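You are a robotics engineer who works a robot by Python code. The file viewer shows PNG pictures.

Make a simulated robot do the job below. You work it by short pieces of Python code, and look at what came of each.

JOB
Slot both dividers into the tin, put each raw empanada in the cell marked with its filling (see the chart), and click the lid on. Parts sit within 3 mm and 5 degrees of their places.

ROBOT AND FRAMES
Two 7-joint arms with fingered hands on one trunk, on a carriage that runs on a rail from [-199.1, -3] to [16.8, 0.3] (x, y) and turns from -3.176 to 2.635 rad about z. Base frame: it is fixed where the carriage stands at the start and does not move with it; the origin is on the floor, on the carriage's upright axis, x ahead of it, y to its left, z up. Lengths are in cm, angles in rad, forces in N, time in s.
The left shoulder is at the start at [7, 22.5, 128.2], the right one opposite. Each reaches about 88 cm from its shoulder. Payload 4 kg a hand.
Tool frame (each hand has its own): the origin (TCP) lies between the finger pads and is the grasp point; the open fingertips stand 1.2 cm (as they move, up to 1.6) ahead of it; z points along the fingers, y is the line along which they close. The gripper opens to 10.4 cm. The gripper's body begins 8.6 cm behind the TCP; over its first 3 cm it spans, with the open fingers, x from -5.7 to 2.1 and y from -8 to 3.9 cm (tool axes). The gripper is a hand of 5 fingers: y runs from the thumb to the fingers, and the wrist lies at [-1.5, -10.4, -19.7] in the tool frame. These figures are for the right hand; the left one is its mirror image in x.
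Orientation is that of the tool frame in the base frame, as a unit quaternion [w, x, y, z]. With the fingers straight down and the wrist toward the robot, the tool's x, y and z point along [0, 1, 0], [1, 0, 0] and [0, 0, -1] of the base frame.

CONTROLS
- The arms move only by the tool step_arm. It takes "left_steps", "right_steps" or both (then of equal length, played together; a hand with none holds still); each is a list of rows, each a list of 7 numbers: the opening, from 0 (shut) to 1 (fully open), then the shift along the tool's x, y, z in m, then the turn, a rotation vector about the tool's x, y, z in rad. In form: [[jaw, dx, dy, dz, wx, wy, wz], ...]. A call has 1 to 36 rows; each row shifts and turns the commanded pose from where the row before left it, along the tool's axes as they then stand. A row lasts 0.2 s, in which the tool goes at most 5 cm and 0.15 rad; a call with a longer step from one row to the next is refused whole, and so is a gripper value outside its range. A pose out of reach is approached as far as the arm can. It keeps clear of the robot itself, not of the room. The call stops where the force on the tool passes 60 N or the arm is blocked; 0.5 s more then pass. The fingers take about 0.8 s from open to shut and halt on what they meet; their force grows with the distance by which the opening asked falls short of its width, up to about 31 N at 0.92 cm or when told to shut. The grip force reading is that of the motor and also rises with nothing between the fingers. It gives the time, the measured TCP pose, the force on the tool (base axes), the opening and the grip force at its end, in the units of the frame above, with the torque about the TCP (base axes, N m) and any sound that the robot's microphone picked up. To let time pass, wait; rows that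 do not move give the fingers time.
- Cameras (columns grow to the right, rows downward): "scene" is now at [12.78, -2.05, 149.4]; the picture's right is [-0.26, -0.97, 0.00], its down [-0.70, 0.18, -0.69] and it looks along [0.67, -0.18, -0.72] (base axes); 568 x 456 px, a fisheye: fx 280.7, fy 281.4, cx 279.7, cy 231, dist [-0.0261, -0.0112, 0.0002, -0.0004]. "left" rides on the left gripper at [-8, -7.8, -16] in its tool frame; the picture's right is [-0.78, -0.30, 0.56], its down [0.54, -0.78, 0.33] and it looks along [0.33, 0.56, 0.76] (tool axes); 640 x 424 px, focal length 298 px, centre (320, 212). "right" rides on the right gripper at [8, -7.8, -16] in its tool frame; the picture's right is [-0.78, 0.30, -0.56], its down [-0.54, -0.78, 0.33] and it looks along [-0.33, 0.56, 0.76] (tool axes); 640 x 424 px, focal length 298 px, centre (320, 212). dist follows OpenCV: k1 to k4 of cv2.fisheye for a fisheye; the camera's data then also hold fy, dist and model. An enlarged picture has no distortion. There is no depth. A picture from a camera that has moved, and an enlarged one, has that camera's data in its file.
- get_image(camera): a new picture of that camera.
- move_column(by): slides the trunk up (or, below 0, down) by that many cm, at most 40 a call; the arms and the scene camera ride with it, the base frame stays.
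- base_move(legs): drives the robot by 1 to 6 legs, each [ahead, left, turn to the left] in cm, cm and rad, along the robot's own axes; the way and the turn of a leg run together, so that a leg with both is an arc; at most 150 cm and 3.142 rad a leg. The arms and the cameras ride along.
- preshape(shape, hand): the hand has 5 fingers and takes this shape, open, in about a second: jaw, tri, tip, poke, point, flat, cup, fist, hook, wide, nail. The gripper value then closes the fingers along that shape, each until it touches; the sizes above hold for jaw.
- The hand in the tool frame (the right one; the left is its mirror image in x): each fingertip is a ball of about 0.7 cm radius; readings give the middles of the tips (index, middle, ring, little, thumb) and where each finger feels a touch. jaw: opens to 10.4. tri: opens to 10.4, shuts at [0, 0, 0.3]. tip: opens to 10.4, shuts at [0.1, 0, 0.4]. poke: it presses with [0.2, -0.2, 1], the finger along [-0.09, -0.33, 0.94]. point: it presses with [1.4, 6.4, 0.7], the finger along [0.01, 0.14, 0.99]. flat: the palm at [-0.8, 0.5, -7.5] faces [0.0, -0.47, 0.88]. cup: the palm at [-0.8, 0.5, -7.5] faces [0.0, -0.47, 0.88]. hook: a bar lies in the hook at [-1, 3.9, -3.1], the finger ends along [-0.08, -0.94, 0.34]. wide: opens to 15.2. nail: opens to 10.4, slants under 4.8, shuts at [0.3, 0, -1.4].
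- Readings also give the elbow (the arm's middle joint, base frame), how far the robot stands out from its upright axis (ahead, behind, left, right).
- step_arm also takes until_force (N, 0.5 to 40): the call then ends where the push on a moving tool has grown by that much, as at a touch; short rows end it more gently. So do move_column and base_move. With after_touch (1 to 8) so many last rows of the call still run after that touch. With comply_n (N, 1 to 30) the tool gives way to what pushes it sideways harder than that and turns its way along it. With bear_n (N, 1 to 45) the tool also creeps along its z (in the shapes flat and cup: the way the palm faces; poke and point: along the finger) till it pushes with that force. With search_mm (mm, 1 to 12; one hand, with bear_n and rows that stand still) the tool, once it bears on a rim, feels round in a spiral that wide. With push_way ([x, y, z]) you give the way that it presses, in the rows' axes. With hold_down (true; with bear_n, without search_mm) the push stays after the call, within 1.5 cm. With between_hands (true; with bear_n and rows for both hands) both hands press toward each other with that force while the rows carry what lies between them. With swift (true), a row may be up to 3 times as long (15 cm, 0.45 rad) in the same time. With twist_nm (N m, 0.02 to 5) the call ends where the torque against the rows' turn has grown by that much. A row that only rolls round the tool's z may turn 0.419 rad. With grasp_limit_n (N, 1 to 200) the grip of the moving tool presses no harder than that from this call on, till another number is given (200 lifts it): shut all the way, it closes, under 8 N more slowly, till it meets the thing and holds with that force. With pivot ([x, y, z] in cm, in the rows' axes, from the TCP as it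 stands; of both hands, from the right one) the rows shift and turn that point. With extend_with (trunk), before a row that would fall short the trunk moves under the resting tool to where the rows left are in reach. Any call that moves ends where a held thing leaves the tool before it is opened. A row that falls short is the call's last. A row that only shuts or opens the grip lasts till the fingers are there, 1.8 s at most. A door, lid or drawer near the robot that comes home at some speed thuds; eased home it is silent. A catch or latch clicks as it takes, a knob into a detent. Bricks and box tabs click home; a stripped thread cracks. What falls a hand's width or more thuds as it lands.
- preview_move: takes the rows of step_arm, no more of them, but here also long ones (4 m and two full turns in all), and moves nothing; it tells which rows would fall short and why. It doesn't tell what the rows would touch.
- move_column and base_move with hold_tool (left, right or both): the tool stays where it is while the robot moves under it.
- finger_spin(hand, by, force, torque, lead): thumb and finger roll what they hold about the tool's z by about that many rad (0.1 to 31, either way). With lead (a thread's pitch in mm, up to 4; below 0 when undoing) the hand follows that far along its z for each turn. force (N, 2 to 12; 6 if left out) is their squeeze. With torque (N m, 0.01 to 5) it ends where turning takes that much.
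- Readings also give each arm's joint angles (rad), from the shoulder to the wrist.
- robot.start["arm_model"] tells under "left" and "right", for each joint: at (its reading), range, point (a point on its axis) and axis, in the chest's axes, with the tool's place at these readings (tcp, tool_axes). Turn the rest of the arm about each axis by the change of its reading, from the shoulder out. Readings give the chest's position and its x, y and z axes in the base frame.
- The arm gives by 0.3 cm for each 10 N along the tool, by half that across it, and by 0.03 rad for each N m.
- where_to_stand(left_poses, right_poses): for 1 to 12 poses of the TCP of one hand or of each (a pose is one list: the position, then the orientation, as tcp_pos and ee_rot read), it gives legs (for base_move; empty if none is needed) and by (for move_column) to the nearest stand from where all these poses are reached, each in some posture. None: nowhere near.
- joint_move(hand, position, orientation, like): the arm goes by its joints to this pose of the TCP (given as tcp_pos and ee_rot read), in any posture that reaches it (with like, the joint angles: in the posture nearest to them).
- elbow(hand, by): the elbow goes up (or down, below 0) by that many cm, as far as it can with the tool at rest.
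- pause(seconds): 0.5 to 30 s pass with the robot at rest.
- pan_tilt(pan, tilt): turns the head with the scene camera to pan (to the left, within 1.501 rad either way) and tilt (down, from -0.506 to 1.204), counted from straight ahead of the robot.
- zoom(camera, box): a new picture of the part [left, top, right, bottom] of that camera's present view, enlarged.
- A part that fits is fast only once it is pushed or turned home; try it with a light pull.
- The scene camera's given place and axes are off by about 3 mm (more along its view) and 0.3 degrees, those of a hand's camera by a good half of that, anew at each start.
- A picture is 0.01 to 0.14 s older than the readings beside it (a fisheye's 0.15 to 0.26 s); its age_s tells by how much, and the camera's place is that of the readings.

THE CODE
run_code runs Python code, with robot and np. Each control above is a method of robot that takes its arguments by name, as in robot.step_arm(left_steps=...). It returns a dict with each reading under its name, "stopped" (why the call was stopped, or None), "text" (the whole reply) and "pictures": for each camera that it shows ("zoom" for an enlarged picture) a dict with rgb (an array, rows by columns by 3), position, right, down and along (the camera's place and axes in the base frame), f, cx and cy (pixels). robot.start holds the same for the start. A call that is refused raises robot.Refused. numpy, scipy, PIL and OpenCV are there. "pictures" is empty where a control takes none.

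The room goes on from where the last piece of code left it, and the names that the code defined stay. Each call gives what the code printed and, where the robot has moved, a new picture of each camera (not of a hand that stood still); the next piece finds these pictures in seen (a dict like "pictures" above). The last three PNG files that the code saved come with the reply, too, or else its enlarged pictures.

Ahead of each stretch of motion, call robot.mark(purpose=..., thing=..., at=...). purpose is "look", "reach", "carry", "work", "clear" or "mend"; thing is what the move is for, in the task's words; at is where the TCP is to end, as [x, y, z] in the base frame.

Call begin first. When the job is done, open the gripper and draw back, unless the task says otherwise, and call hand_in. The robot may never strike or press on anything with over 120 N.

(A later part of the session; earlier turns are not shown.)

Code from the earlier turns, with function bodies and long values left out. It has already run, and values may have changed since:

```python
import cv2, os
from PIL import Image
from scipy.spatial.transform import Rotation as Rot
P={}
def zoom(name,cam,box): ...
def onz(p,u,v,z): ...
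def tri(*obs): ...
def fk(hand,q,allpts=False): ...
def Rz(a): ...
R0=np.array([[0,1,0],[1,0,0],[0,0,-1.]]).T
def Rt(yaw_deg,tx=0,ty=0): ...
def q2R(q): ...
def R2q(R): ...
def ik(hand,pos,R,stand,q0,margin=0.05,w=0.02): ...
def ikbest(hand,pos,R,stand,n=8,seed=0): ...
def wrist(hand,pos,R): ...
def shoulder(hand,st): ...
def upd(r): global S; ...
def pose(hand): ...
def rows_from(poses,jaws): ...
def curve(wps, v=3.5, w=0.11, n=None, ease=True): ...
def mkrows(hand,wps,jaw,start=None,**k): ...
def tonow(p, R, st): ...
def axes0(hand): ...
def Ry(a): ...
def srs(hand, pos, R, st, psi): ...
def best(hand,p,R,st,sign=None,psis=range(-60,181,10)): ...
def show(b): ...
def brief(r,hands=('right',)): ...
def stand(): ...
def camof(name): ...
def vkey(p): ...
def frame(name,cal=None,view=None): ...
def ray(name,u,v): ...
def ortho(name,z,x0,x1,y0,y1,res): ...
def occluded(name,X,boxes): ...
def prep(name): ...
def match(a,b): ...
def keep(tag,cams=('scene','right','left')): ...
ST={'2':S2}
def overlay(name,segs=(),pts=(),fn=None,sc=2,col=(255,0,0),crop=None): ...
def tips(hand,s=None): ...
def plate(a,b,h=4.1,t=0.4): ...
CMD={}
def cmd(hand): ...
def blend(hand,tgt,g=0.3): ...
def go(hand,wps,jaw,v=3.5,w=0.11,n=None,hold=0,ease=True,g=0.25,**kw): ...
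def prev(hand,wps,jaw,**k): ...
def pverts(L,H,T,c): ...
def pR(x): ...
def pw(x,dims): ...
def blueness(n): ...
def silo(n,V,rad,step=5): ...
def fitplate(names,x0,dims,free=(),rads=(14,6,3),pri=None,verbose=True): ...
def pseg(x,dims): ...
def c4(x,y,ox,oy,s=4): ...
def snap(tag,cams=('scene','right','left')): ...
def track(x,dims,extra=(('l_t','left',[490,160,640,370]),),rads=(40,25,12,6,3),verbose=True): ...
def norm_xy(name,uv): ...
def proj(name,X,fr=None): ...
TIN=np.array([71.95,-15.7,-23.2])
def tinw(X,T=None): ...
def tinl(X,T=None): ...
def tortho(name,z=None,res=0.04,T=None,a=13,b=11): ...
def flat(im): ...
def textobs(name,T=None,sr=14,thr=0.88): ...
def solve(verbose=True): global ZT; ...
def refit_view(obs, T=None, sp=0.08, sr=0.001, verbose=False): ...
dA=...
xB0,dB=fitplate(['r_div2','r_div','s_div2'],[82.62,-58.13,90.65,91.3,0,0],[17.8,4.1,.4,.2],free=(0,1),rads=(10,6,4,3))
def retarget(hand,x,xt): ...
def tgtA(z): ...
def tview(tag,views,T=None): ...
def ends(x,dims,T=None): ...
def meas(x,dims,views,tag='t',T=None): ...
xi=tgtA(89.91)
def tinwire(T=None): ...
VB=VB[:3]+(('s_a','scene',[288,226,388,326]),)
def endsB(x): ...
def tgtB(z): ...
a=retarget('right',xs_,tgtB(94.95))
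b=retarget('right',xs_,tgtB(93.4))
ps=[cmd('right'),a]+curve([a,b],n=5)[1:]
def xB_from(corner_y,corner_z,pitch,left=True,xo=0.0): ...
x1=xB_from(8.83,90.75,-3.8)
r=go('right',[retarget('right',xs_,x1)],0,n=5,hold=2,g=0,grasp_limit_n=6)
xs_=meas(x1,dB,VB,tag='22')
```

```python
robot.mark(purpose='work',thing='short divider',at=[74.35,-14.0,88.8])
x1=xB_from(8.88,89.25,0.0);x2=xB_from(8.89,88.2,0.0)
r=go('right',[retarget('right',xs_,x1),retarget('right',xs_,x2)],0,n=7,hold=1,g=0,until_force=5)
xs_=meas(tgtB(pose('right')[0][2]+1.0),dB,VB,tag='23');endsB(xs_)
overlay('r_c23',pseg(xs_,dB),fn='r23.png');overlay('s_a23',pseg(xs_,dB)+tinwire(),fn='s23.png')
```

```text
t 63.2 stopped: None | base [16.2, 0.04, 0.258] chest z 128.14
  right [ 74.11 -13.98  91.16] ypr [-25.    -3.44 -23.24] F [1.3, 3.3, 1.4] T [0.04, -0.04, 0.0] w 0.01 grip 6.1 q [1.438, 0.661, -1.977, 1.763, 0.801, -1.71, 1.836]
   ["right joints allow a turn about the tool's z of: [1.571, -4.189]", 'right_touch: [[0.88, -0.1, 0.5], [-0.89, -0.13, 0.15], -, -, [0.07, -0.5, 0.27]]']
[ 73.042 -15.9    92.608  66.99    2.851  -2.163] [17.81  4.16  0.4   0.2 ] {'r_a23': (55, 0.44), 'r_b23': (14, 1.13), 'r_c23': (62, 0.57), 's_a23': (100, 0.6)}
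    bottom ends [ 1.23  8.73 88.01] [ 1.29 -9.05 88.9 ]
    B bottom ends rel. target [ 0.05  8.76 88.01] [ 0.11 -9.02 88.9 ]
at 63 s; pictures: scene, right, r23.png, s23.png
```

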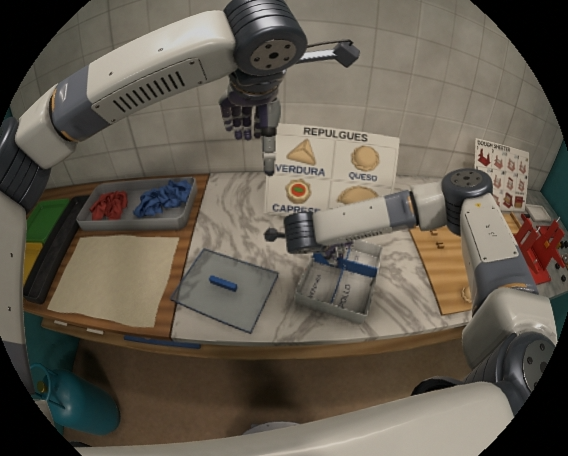

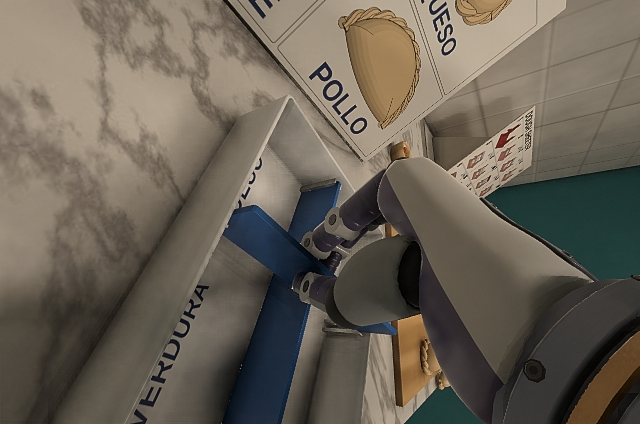

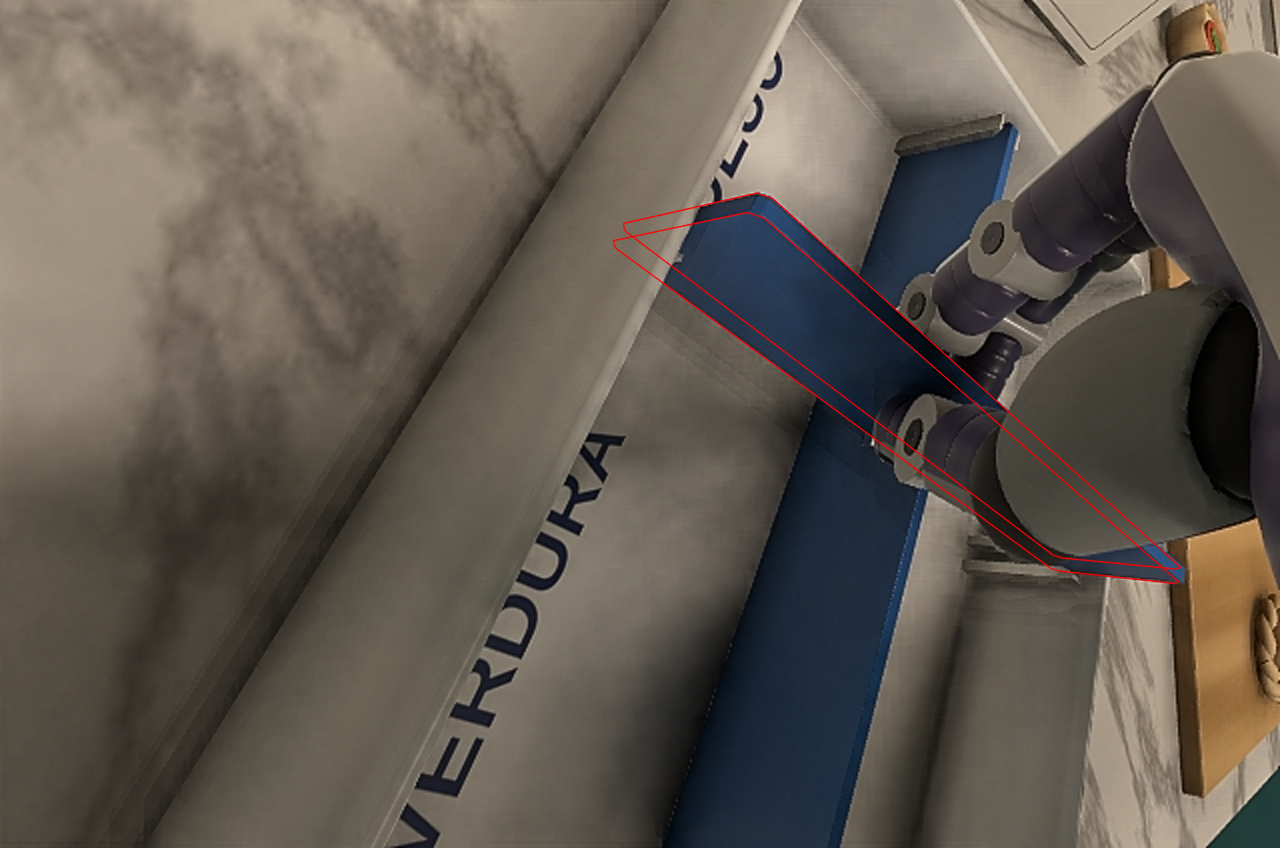

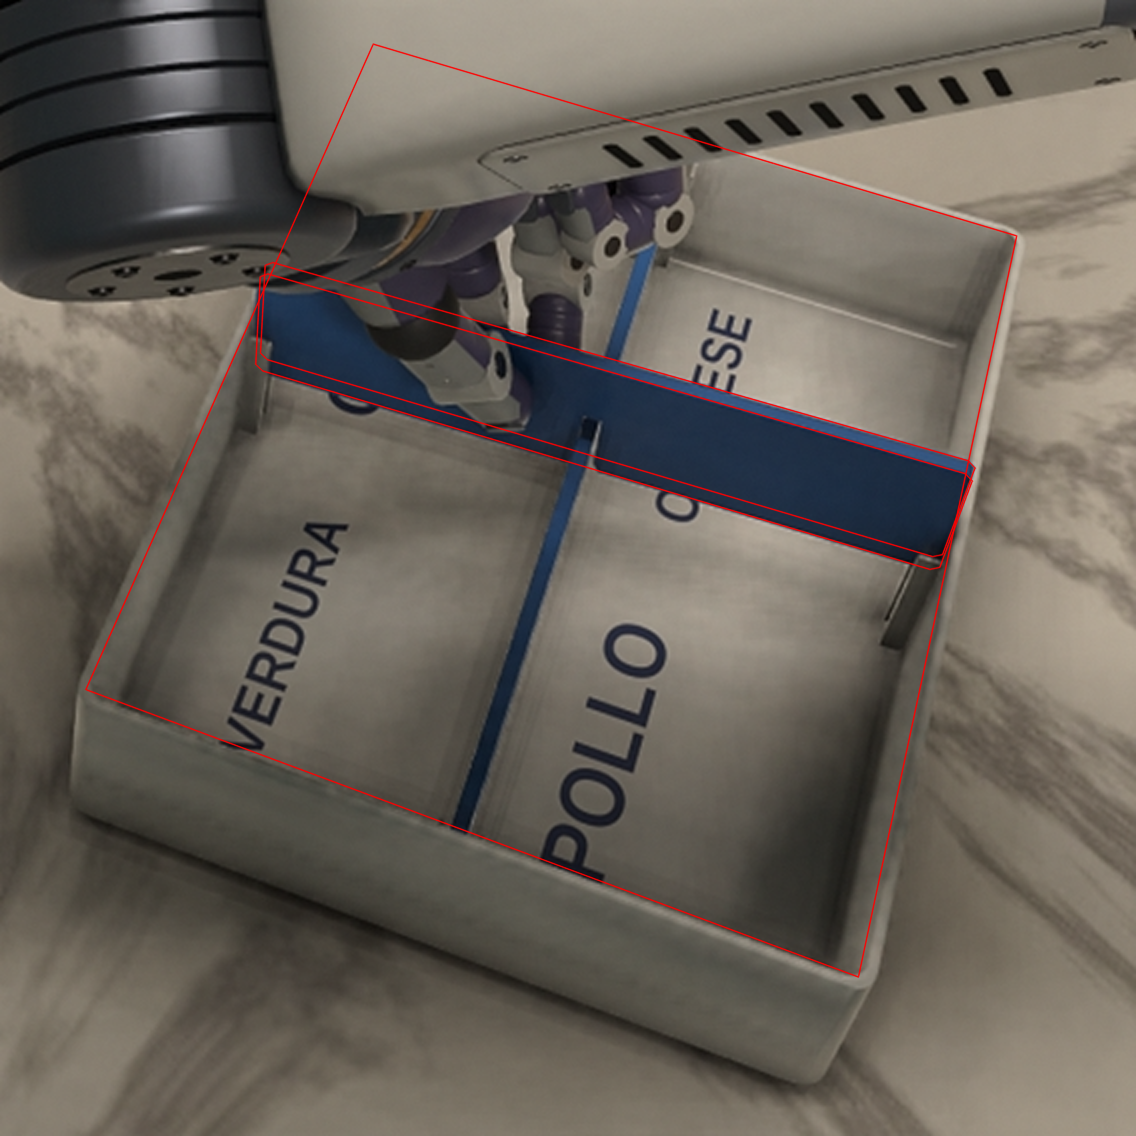

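```python
x1=xB_from(8.99,87.9,-0.5);x1[5]=-1;x2=xB_from(8.99,87.0,-0.5);x2[5]=-1
r=go('right',[retarget('right',xs_,x1),retarget('right',xs_,x2)],0,n=6,hold=2,g=0,until_force=6)
xs_=meas(tgtB(pose('right')[0][2]+1.3),dB,VB,tag='24');endsB(xs_)
overlay('s_a24',pseg(xs_,dB)+tinwire(),fn='s24.png')
```

```text
t 65.0 stopped: None | base [16.2, 0.04, 0.258] chest z 128.14
  right [ 74.25 -14.01  89.81] ypr [-25.2   -1.98 -20.34] F [0.1, 0.1, -1.0] T [0.02, -0.01, 0.01] w 0.01 grip 5.9 q [1.412, 0.689, -1.965, 1.763, 0.78, -1.646, 1.852]
   ["right joints allow a turn about the tool's z of: [1.571, -4.189]", 'left_mean force: [-0.19, 0.02, -0.21]', 'right_mean force: [0.15, -0.41, -0.35]', 'right_touch: [[0.84, -0.06, 0.45], [-0.97, -0.07, 0.15], -, -, [0.14, -0.49, 0.34]]']
[ 73.047 -16.006  90.945  67.07   -0.976  -0.854] [17.81  4.16  0.4   0.2 ] {'r_a24': (51, 0.42), 'r_b24': (13, 0.49), 'r_c24': (63, 0.84), 's_a24': (97, 0.31)}
    bottom ends [ 1.17  8.93 86.94] [ 1.25 -8.88 86.63]
    B bottom ends rel. target [-0.01  8.96 86.94] [ 0.07 -8.85 86.63]
at 65 s; pictures: scene, right, s24.png
```

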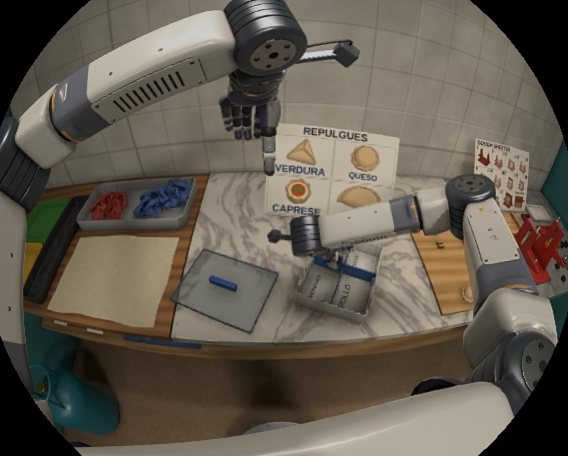

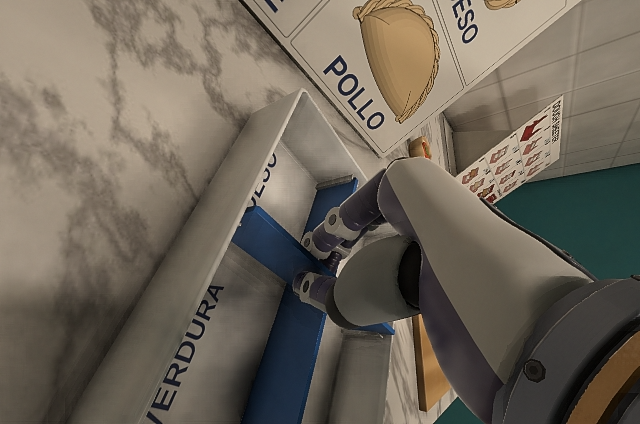

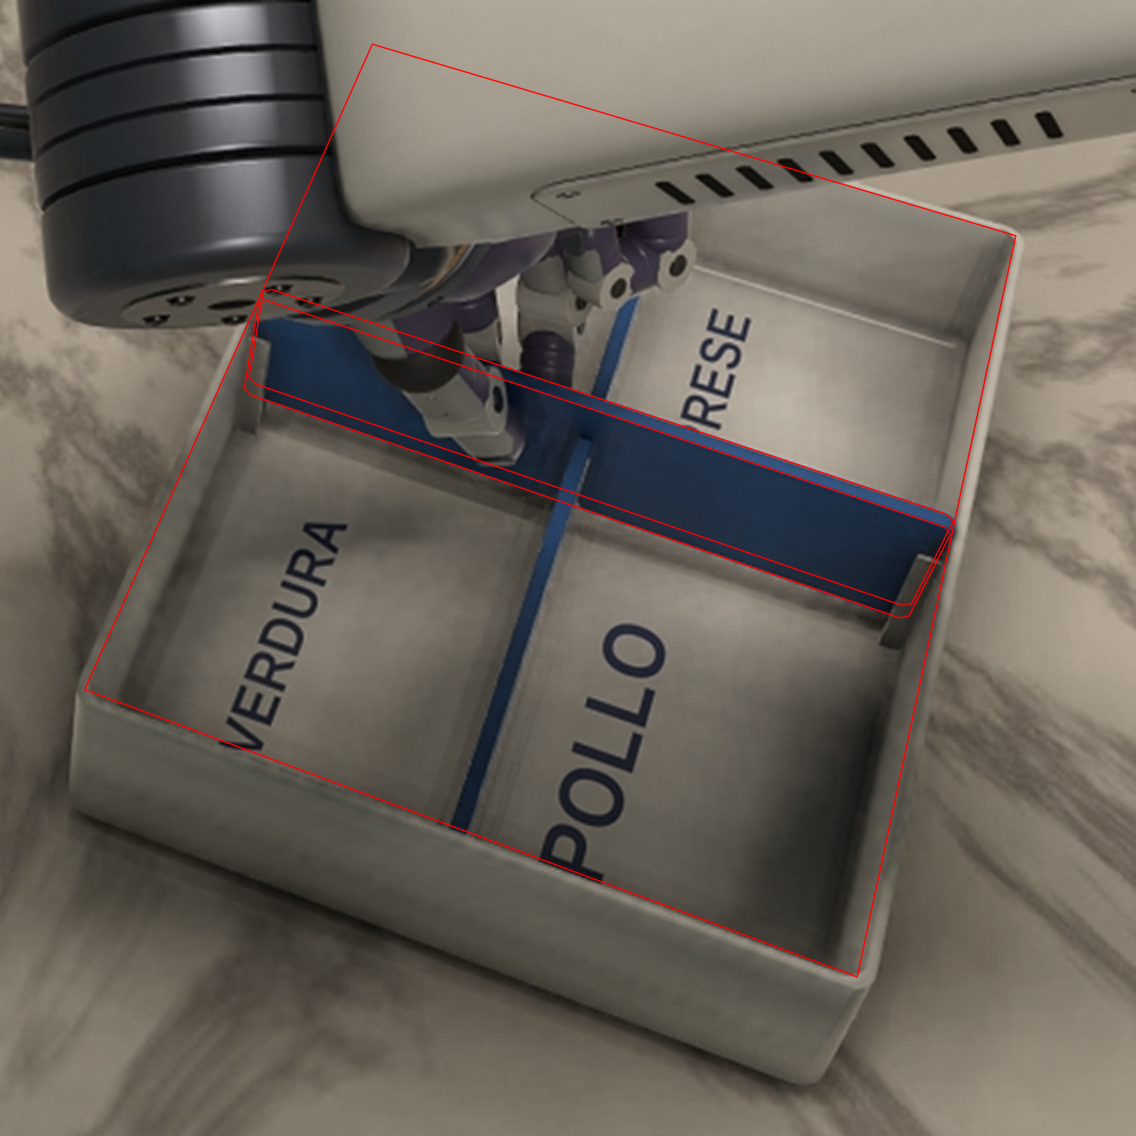

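```python
p,R=cmd('right')
r=go('right',[(p+[0,0,-1.6],R)],0,n=6,hold=2,g=0,until_force=8,grasp_limit_n=8)
xs_=meas(tgtB(89.92),dB,VB,tag='25');endsB(xs_)
overlay('s_a25',pseg(tgtB(89.92),dB)+pseg(xi,dA),fn='s25.png');overlay('r_a25',pseg(tgtB(89.92),dB),fn='r25.png')
```

```text
t 66.8 stopped: None | base [16.2, 0.04, 0.258] chest z 128.36
  right [ 74.27 -13.95  88.59] ypr [-25.3   -2.   -20.35] F [-0.2, -1.7, 8.0] T [-0.02, 0.03, 0.06] w 0.01 grip 8.3 q [1.393, 0.67, -1.986, 1.731, 0.768, -1.62, 1.868]
   ["right joints allow a turn about the tool's z of: [1.571, -4.189]", 'left_mean force: [0.24, 0.18, -0.04]', 'right_mean force: [0.23, -1.3, 7.37]', 'right_touch: [[0.91, -0.12, 0.39], [-0.98, -0.12, 0.19], -, -, [0.03, -0.54, 0.23]]']
[ 73.216 -16.559  89.522  67.264  -0.49   -0.267] [17.81  4.16  0.4   0.2 ] {'r_a25': (42, 0.4), 'r_b25': (6, 1.26), 'r_c25': (45, 0.57), 's_a25': (84, 0.66)}
    bottom ends [ 1.47  8.45 85.44] [ 1.61 -9.36 85.29]
    B bottom ends rel. target [ 0.29  8.48 85.44] [ 0.43 -9.33 85.29]
at 67 s; pictures: scene, right, s25.png, r25.png
```

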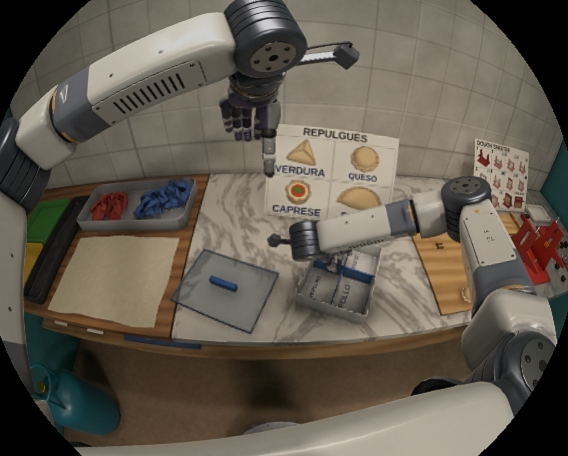

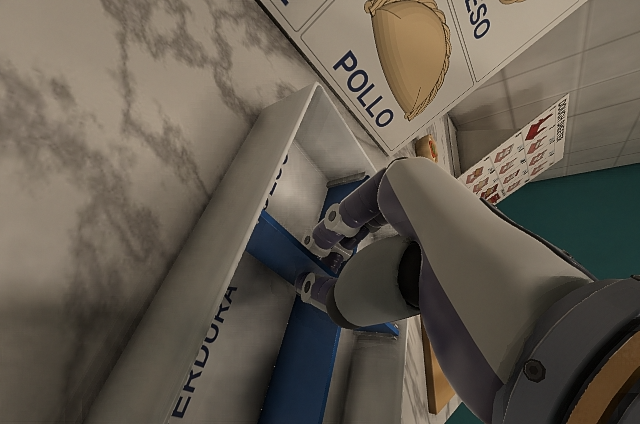

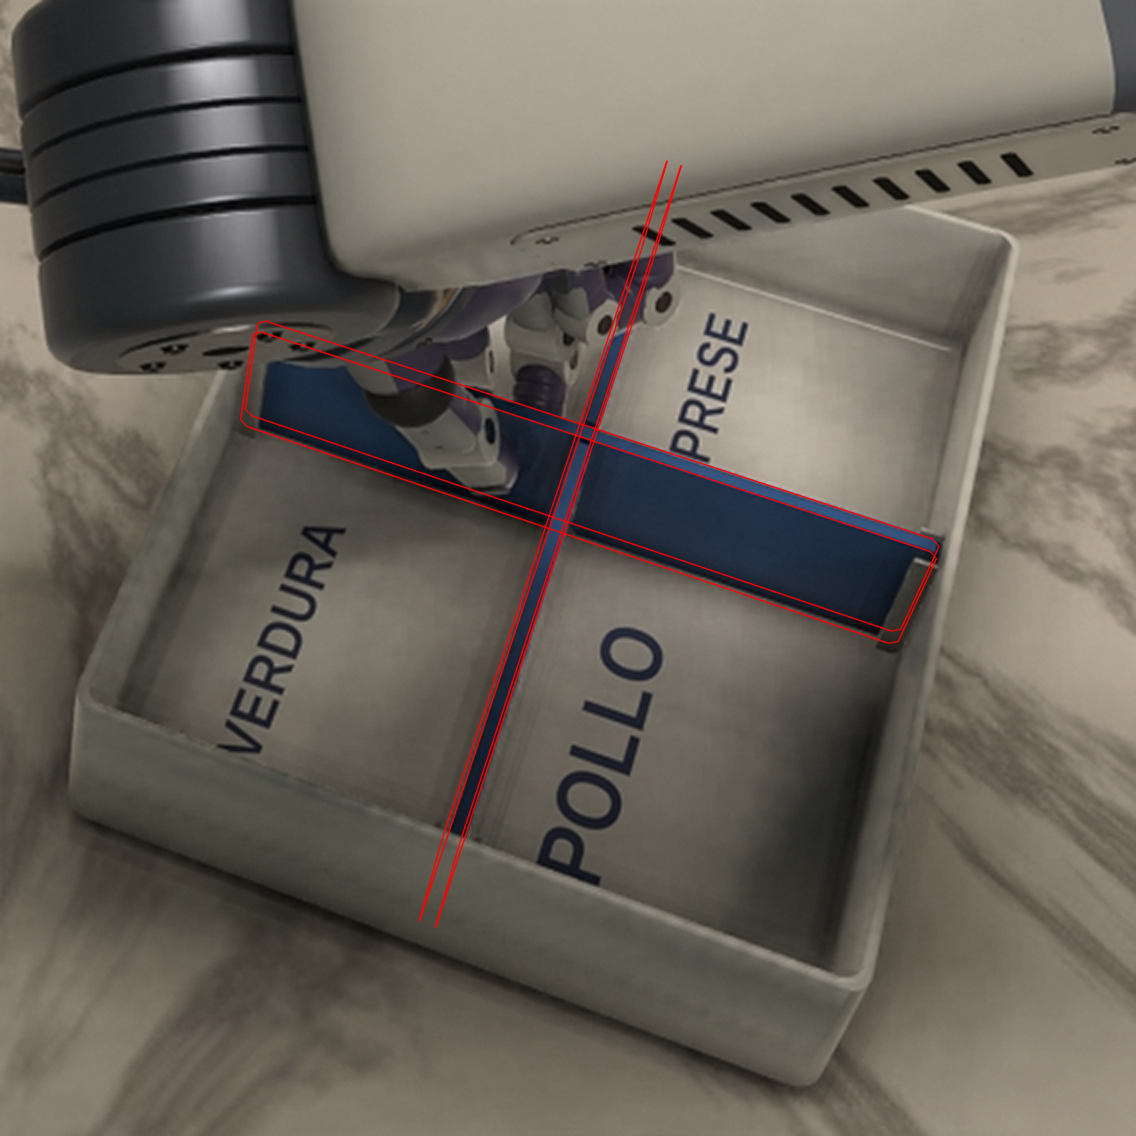

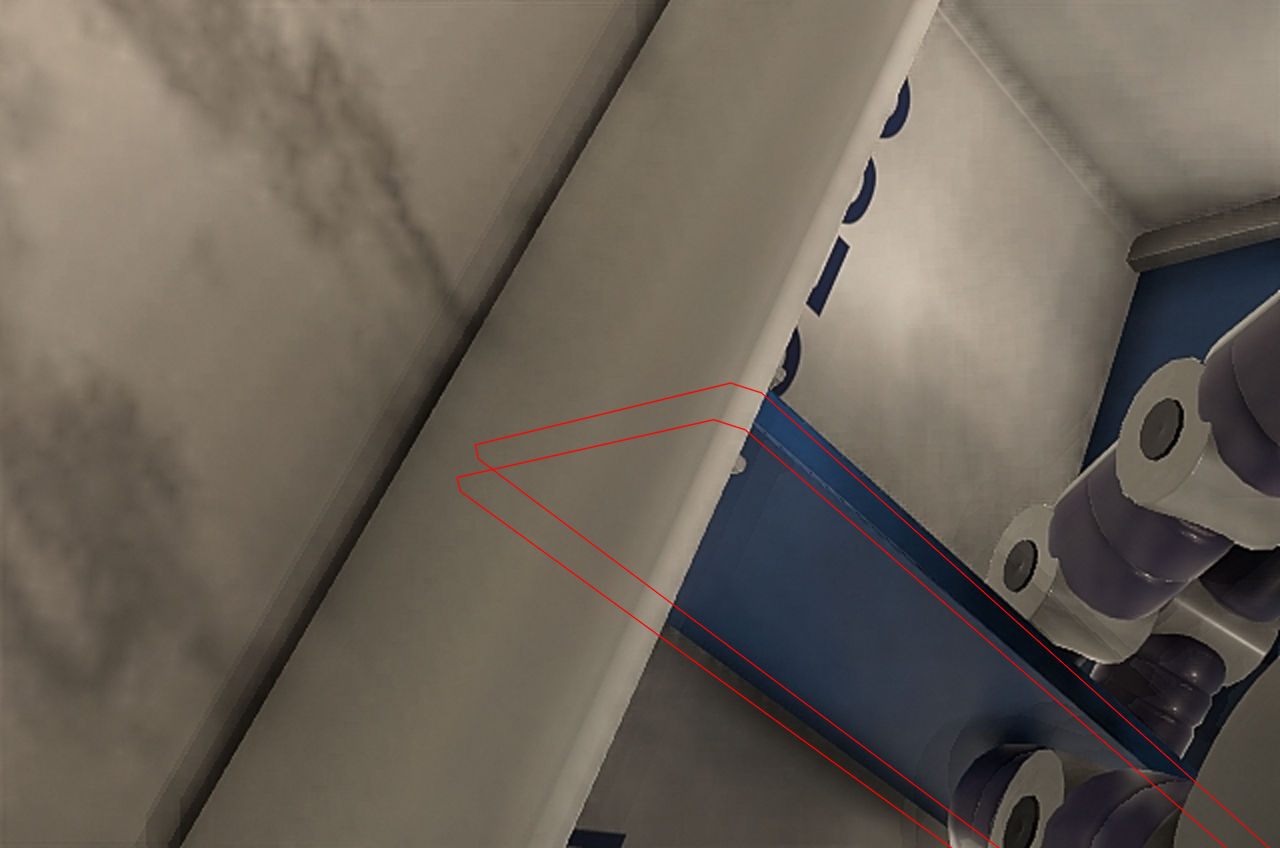

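```python
def grid(im,xs,ys,step=2):
    im=im.copy()
    for x in np.arange(np.ceil(xs[-1]/step)*step,xs[0],step):
        i=int(round((xs[0]-x)/(xs[0]-xs[1])));im[i,::4]=(255,255,0);cv2.putText(im,'%g'%x,(0,i-2),0,0.4,(255,255,0),1)
    for y in np.arange(np.ceil(ys[-1]/step)*step,ys[0],step):
        j=int(round((ys[0]-y)/(ys[0]-ys[1])));im[::4,j]=(255,255,0);cv2.putText(im,'%g'%y,(j+2,10),0,0.4,(255,255,0),1)
    return im
def osheet(ns,z,box,res,fn,step=2,cols=3):
    ims=[]
    for n in ns:
        im,ok,xs,ys=ortho(n,z,*box,res);ims.append(grid(im,xs,ys,step))
    while len(ims)%cols: ims.append(ims[0]*0)
    Image.fromarray(np.vstack([np.hstack(ims[i:i+cols]) for i in range(0,len(ims),cols)])).save(fn)
osheet(['s_emp','s_board1','s_emp16','r_emp','right1','right5'],86.9,(52,80,-80,-50),0.06,'emp.png')
overlay('s_emp',fn='e1.png');overlay('s_emp16',fn='e2.png')
```

```text
at 67 s; pictures: emp.png, e1.png, e2.png
```

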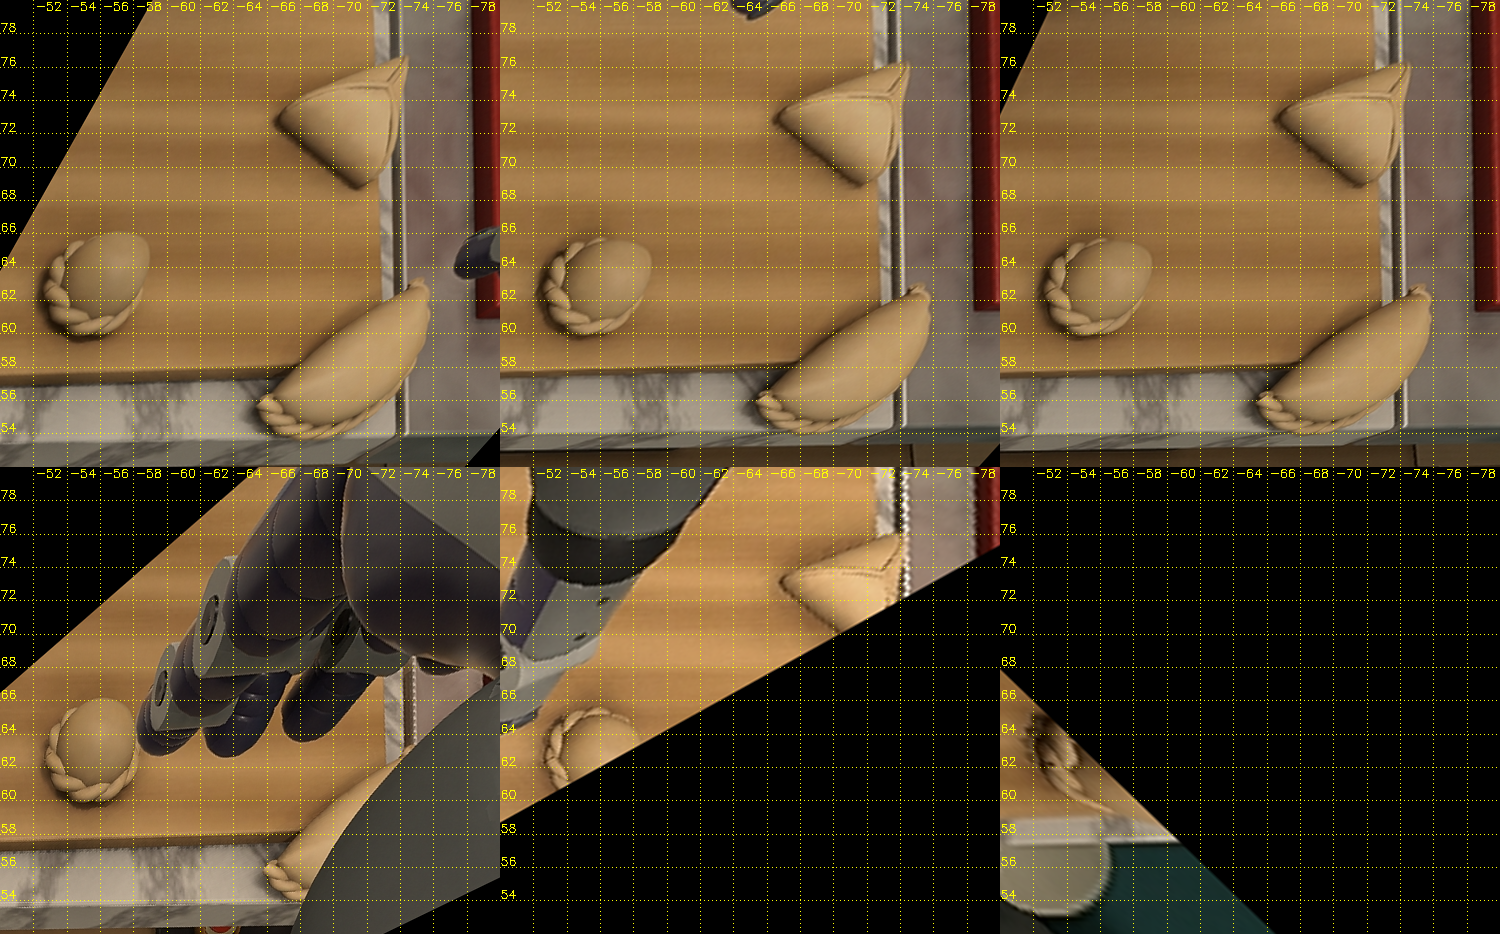

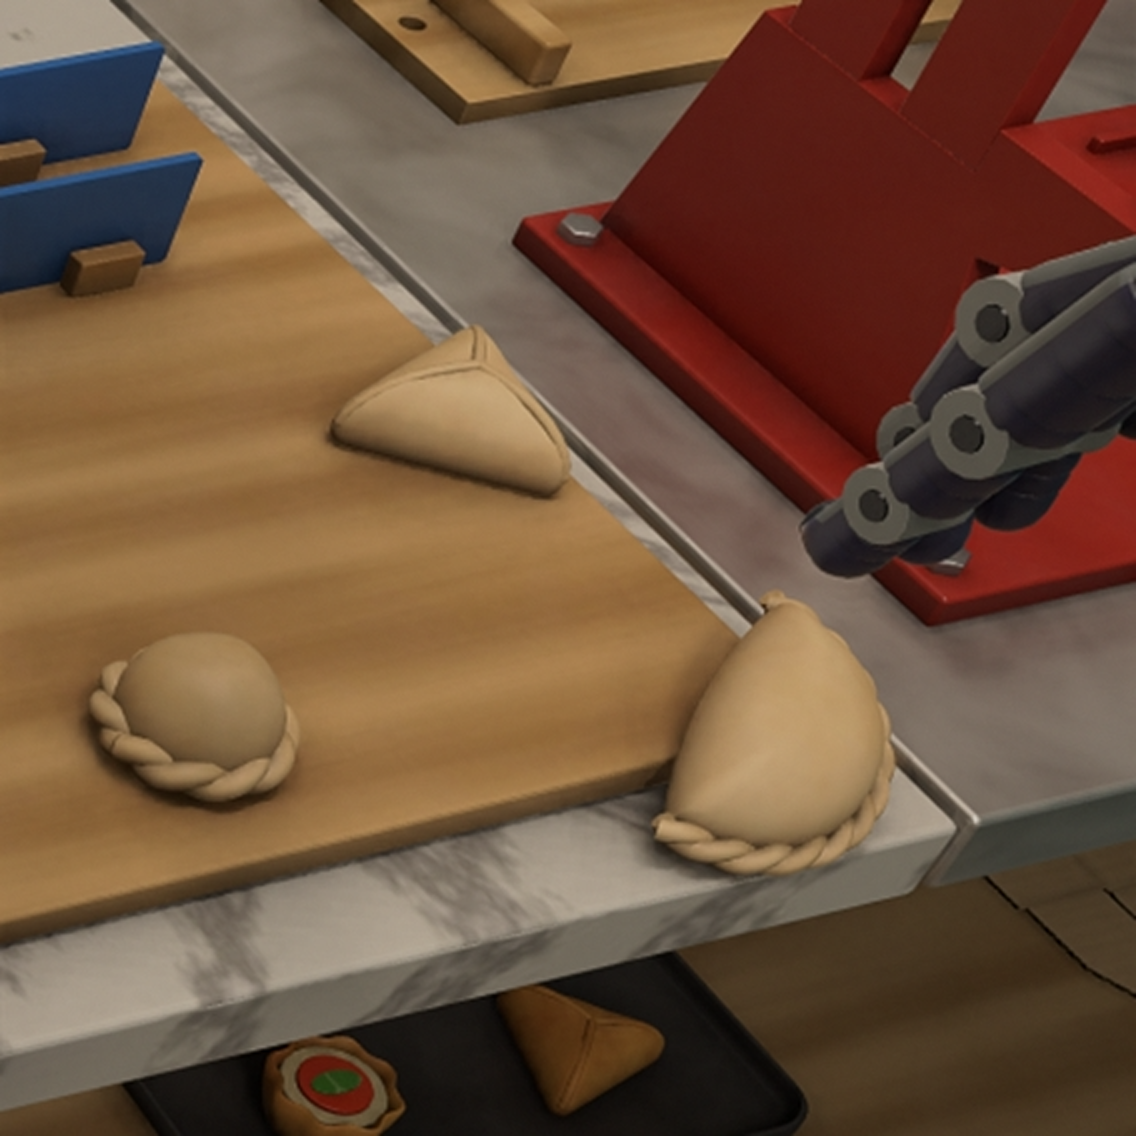

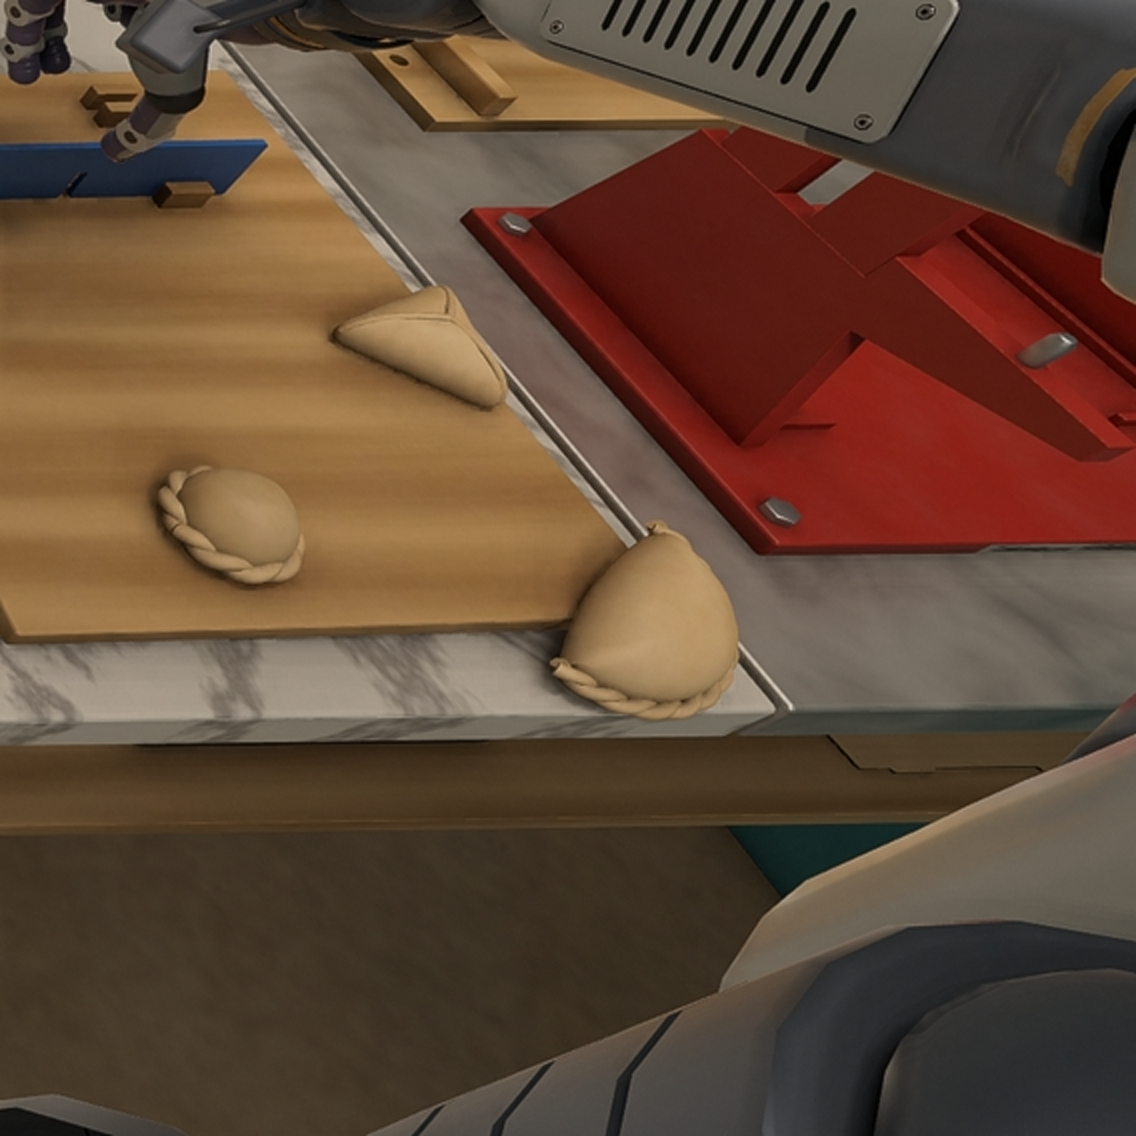

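```python
def hprof(name,p,R,x=0.8,res=0.03,yr=(-9,9),zr=(-11,2.5)):
    ys=np.arange(yr[0],yr[1],res);zs=np.arange(zr[0],zr[1],res)
    X=np.stack(np.broadcast_arrays(x,ys[None,:],zs[:,None]),-1).reshape(-1,3)@R.T+p
    uv=proj(name,X).reshape(len(zs),len(ys),2).astype(np.float32);im=cv2.remap(P[name]['rgb'],uv[...,0],uv[...,1],cv2.INTER_CUBIC)
    for y in range(yr[0]+1,yr[1]):
        j=int((y-yr[0])/res);im[::5,j]=(255,255,0);cv2.putText(im,str(y),(j+2,10),0,0.4,(255,255,0),1)
    for z in range(int(zr[0])+1,int(zr[1])+1):
        i=int((z-zr[0])/res);im[i,::5]=(255,255,0);cv2.putText(im,str(z),(0,i-2),0,0.4,(255,255,0),1)
    o,_=frame(name);d=R.T@(p-o);cv2.putText(im,name+str((d/np.linalg.norm(d)).round(2)),(20,im.shape[0]-8),0,0.5,(0,255,0),1)
    return im
def stp(tag): return np.array(ST[tag]['right_tcp_pos']),q2R(ST[tag]['right_ee_rot'])
a=hprof('s_board1',np.array([66.12,-37.6,111.55]),Rt(14.8));b=hprof('s_a15',*stp('15')) if '15' in ST else hprof('s_a15',np.array([71.42,-15.78,89.]),Rz(np.radians(-102.82))@Rot.from_euler('YX',[-2.11,-14.57],degrees=True).as_matrix()@R0,x=-0.9)
c=hprof('right2',*stp('2'));d=hprof('right16',*stp('16'));e=hprof('right3',*stp('3'));f_=hprof('s_div3',*stp('3'))
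Image.fromarray(np.vstack([np.hstack([a,b,f_]),np.hstack([c,d,e])])).save('hp.png')
```

```text
at 67 s; pictures: hp.png
```

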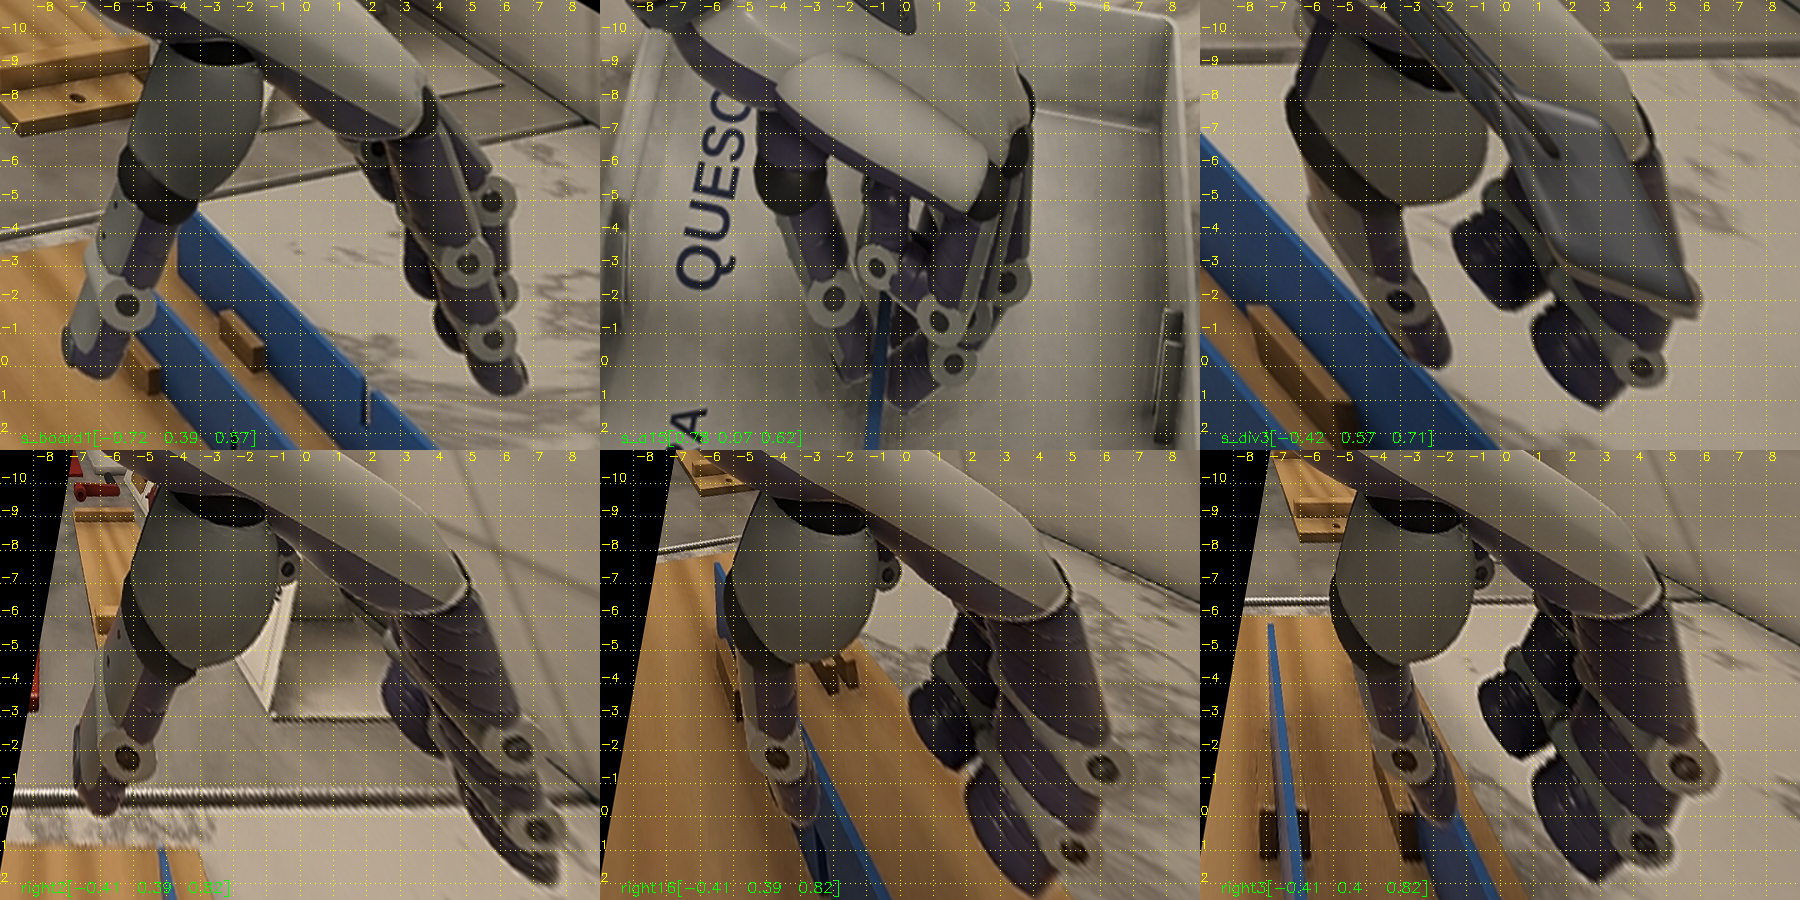

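```python
p,R=pose('right');CMD['right']=None
RQ=Rt(18);pQ=np.array([62.7,-55.45,87.5])
W=[(p+[0,0,3.0],R),(p+[-0.5,-2,7],R),((68,-37,98),Rt(-3,0,-9)),(pQ+[0.3,1.5,8.5],RQ),(pQ+[0,0,5.5],RQ)]
rows=[[0.25,0,0,0,0,0,0]]+mkrows('right',W,0.25,v=3.0,w=0.12)
for i in range(5,len(rows)): rows[i][0]=min(0.7,0.25+0.06*(i-4))
print(len(rows),robot.preview_move(right_steps=rows+[[.7,0,0,0.056,0,0,0]])['text'].split('\n')[0])
robot.mark(purpose='clear',thing='short divider',at=list(map(float,p+[0,0,5])))
r=brief(robot.step_arm(right_steps=rows[:4]))
robot.mark(purpose='reach',thing='queso empanada',at=list(map(float,pQ)))
r=brief(robot.step_arm(right_steps=rows[4:]+[[.7,0,0,0,0,0,0]]));CMD['right']=blend('right',W[-1],0.5)
print(r['right_fingertips'])
snap('26',('scene','right'))
zoom('r_q26','right',[200,200,400,380]);zoom('s_q26','scene',[430,240,520,330])
tview('26',(('s_a','scene',[288,226,388,326]),('l_a','left',[490,160,640,370])))
overlay('s_a26',pseg(tgtB(89.92),dB)+pseg(xi,dA),fn='s26.png');overlay('r_q26',fn='r26.png');overlay('s_q26',fn='sq26.png')
```

```text
20 every row is in reach
t 70.0 stopped: None | base [16.2, 0.04, 0.258] chest z 128.22
  right [ 73.78 -15.12  94.15] ypr [-25.14  -1.97 -20.36] F [0.0, -0.6, -0.6] T [0.04, 0.03, 0.01] w 2.63 grip 0.0 q [1.48, 0.757, -1.932, 1.862, 0.817, -1.709, 1.813]
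   ["right joints allow a turn about the tool's z of: [1.396, -4.363]"]
t 73.6 stopped: None | base [16.2, 0.04, 0.258] chest z 128.04
  right [ 62.57 -55.68  92.7 ] ypr [17.73 -0.07 -0.09] F [-0.1, 0.3, -0.5] T [0.01, -0.02, 0.0] w 7.24 grip 0.1 q [1.689, 2.014, -2.094, 1.564, 2.012, -0.621, -0.805]
   ["right joints allow a turn about the tool's z of: [0.175, -2.269]"]
[[0.85, 4.39, 0.48], [-0.79, 4.35, 0.36], [-2.56, -0.75, -5.52], [-3.69, -0.79, -6.24], [0.02, -4.39, 0.28]]
r_q26 (424, 640, 3) 701.1 367.1 28.3
s_q26 (568, 568, 3) 795.1 -477.2 55.0
s_a26 {'s_a26': 16} [-0.003 -0.026  0.073] [-0.004 -0.003  0.012] 0.29
l_a26 {'l_a26': 19} [0.061 0.031 0.176] [0.051 0.014 0.138] 0.62
at 74 s; pictures: scene, right, s26.png, r26.png, sq26.png
```

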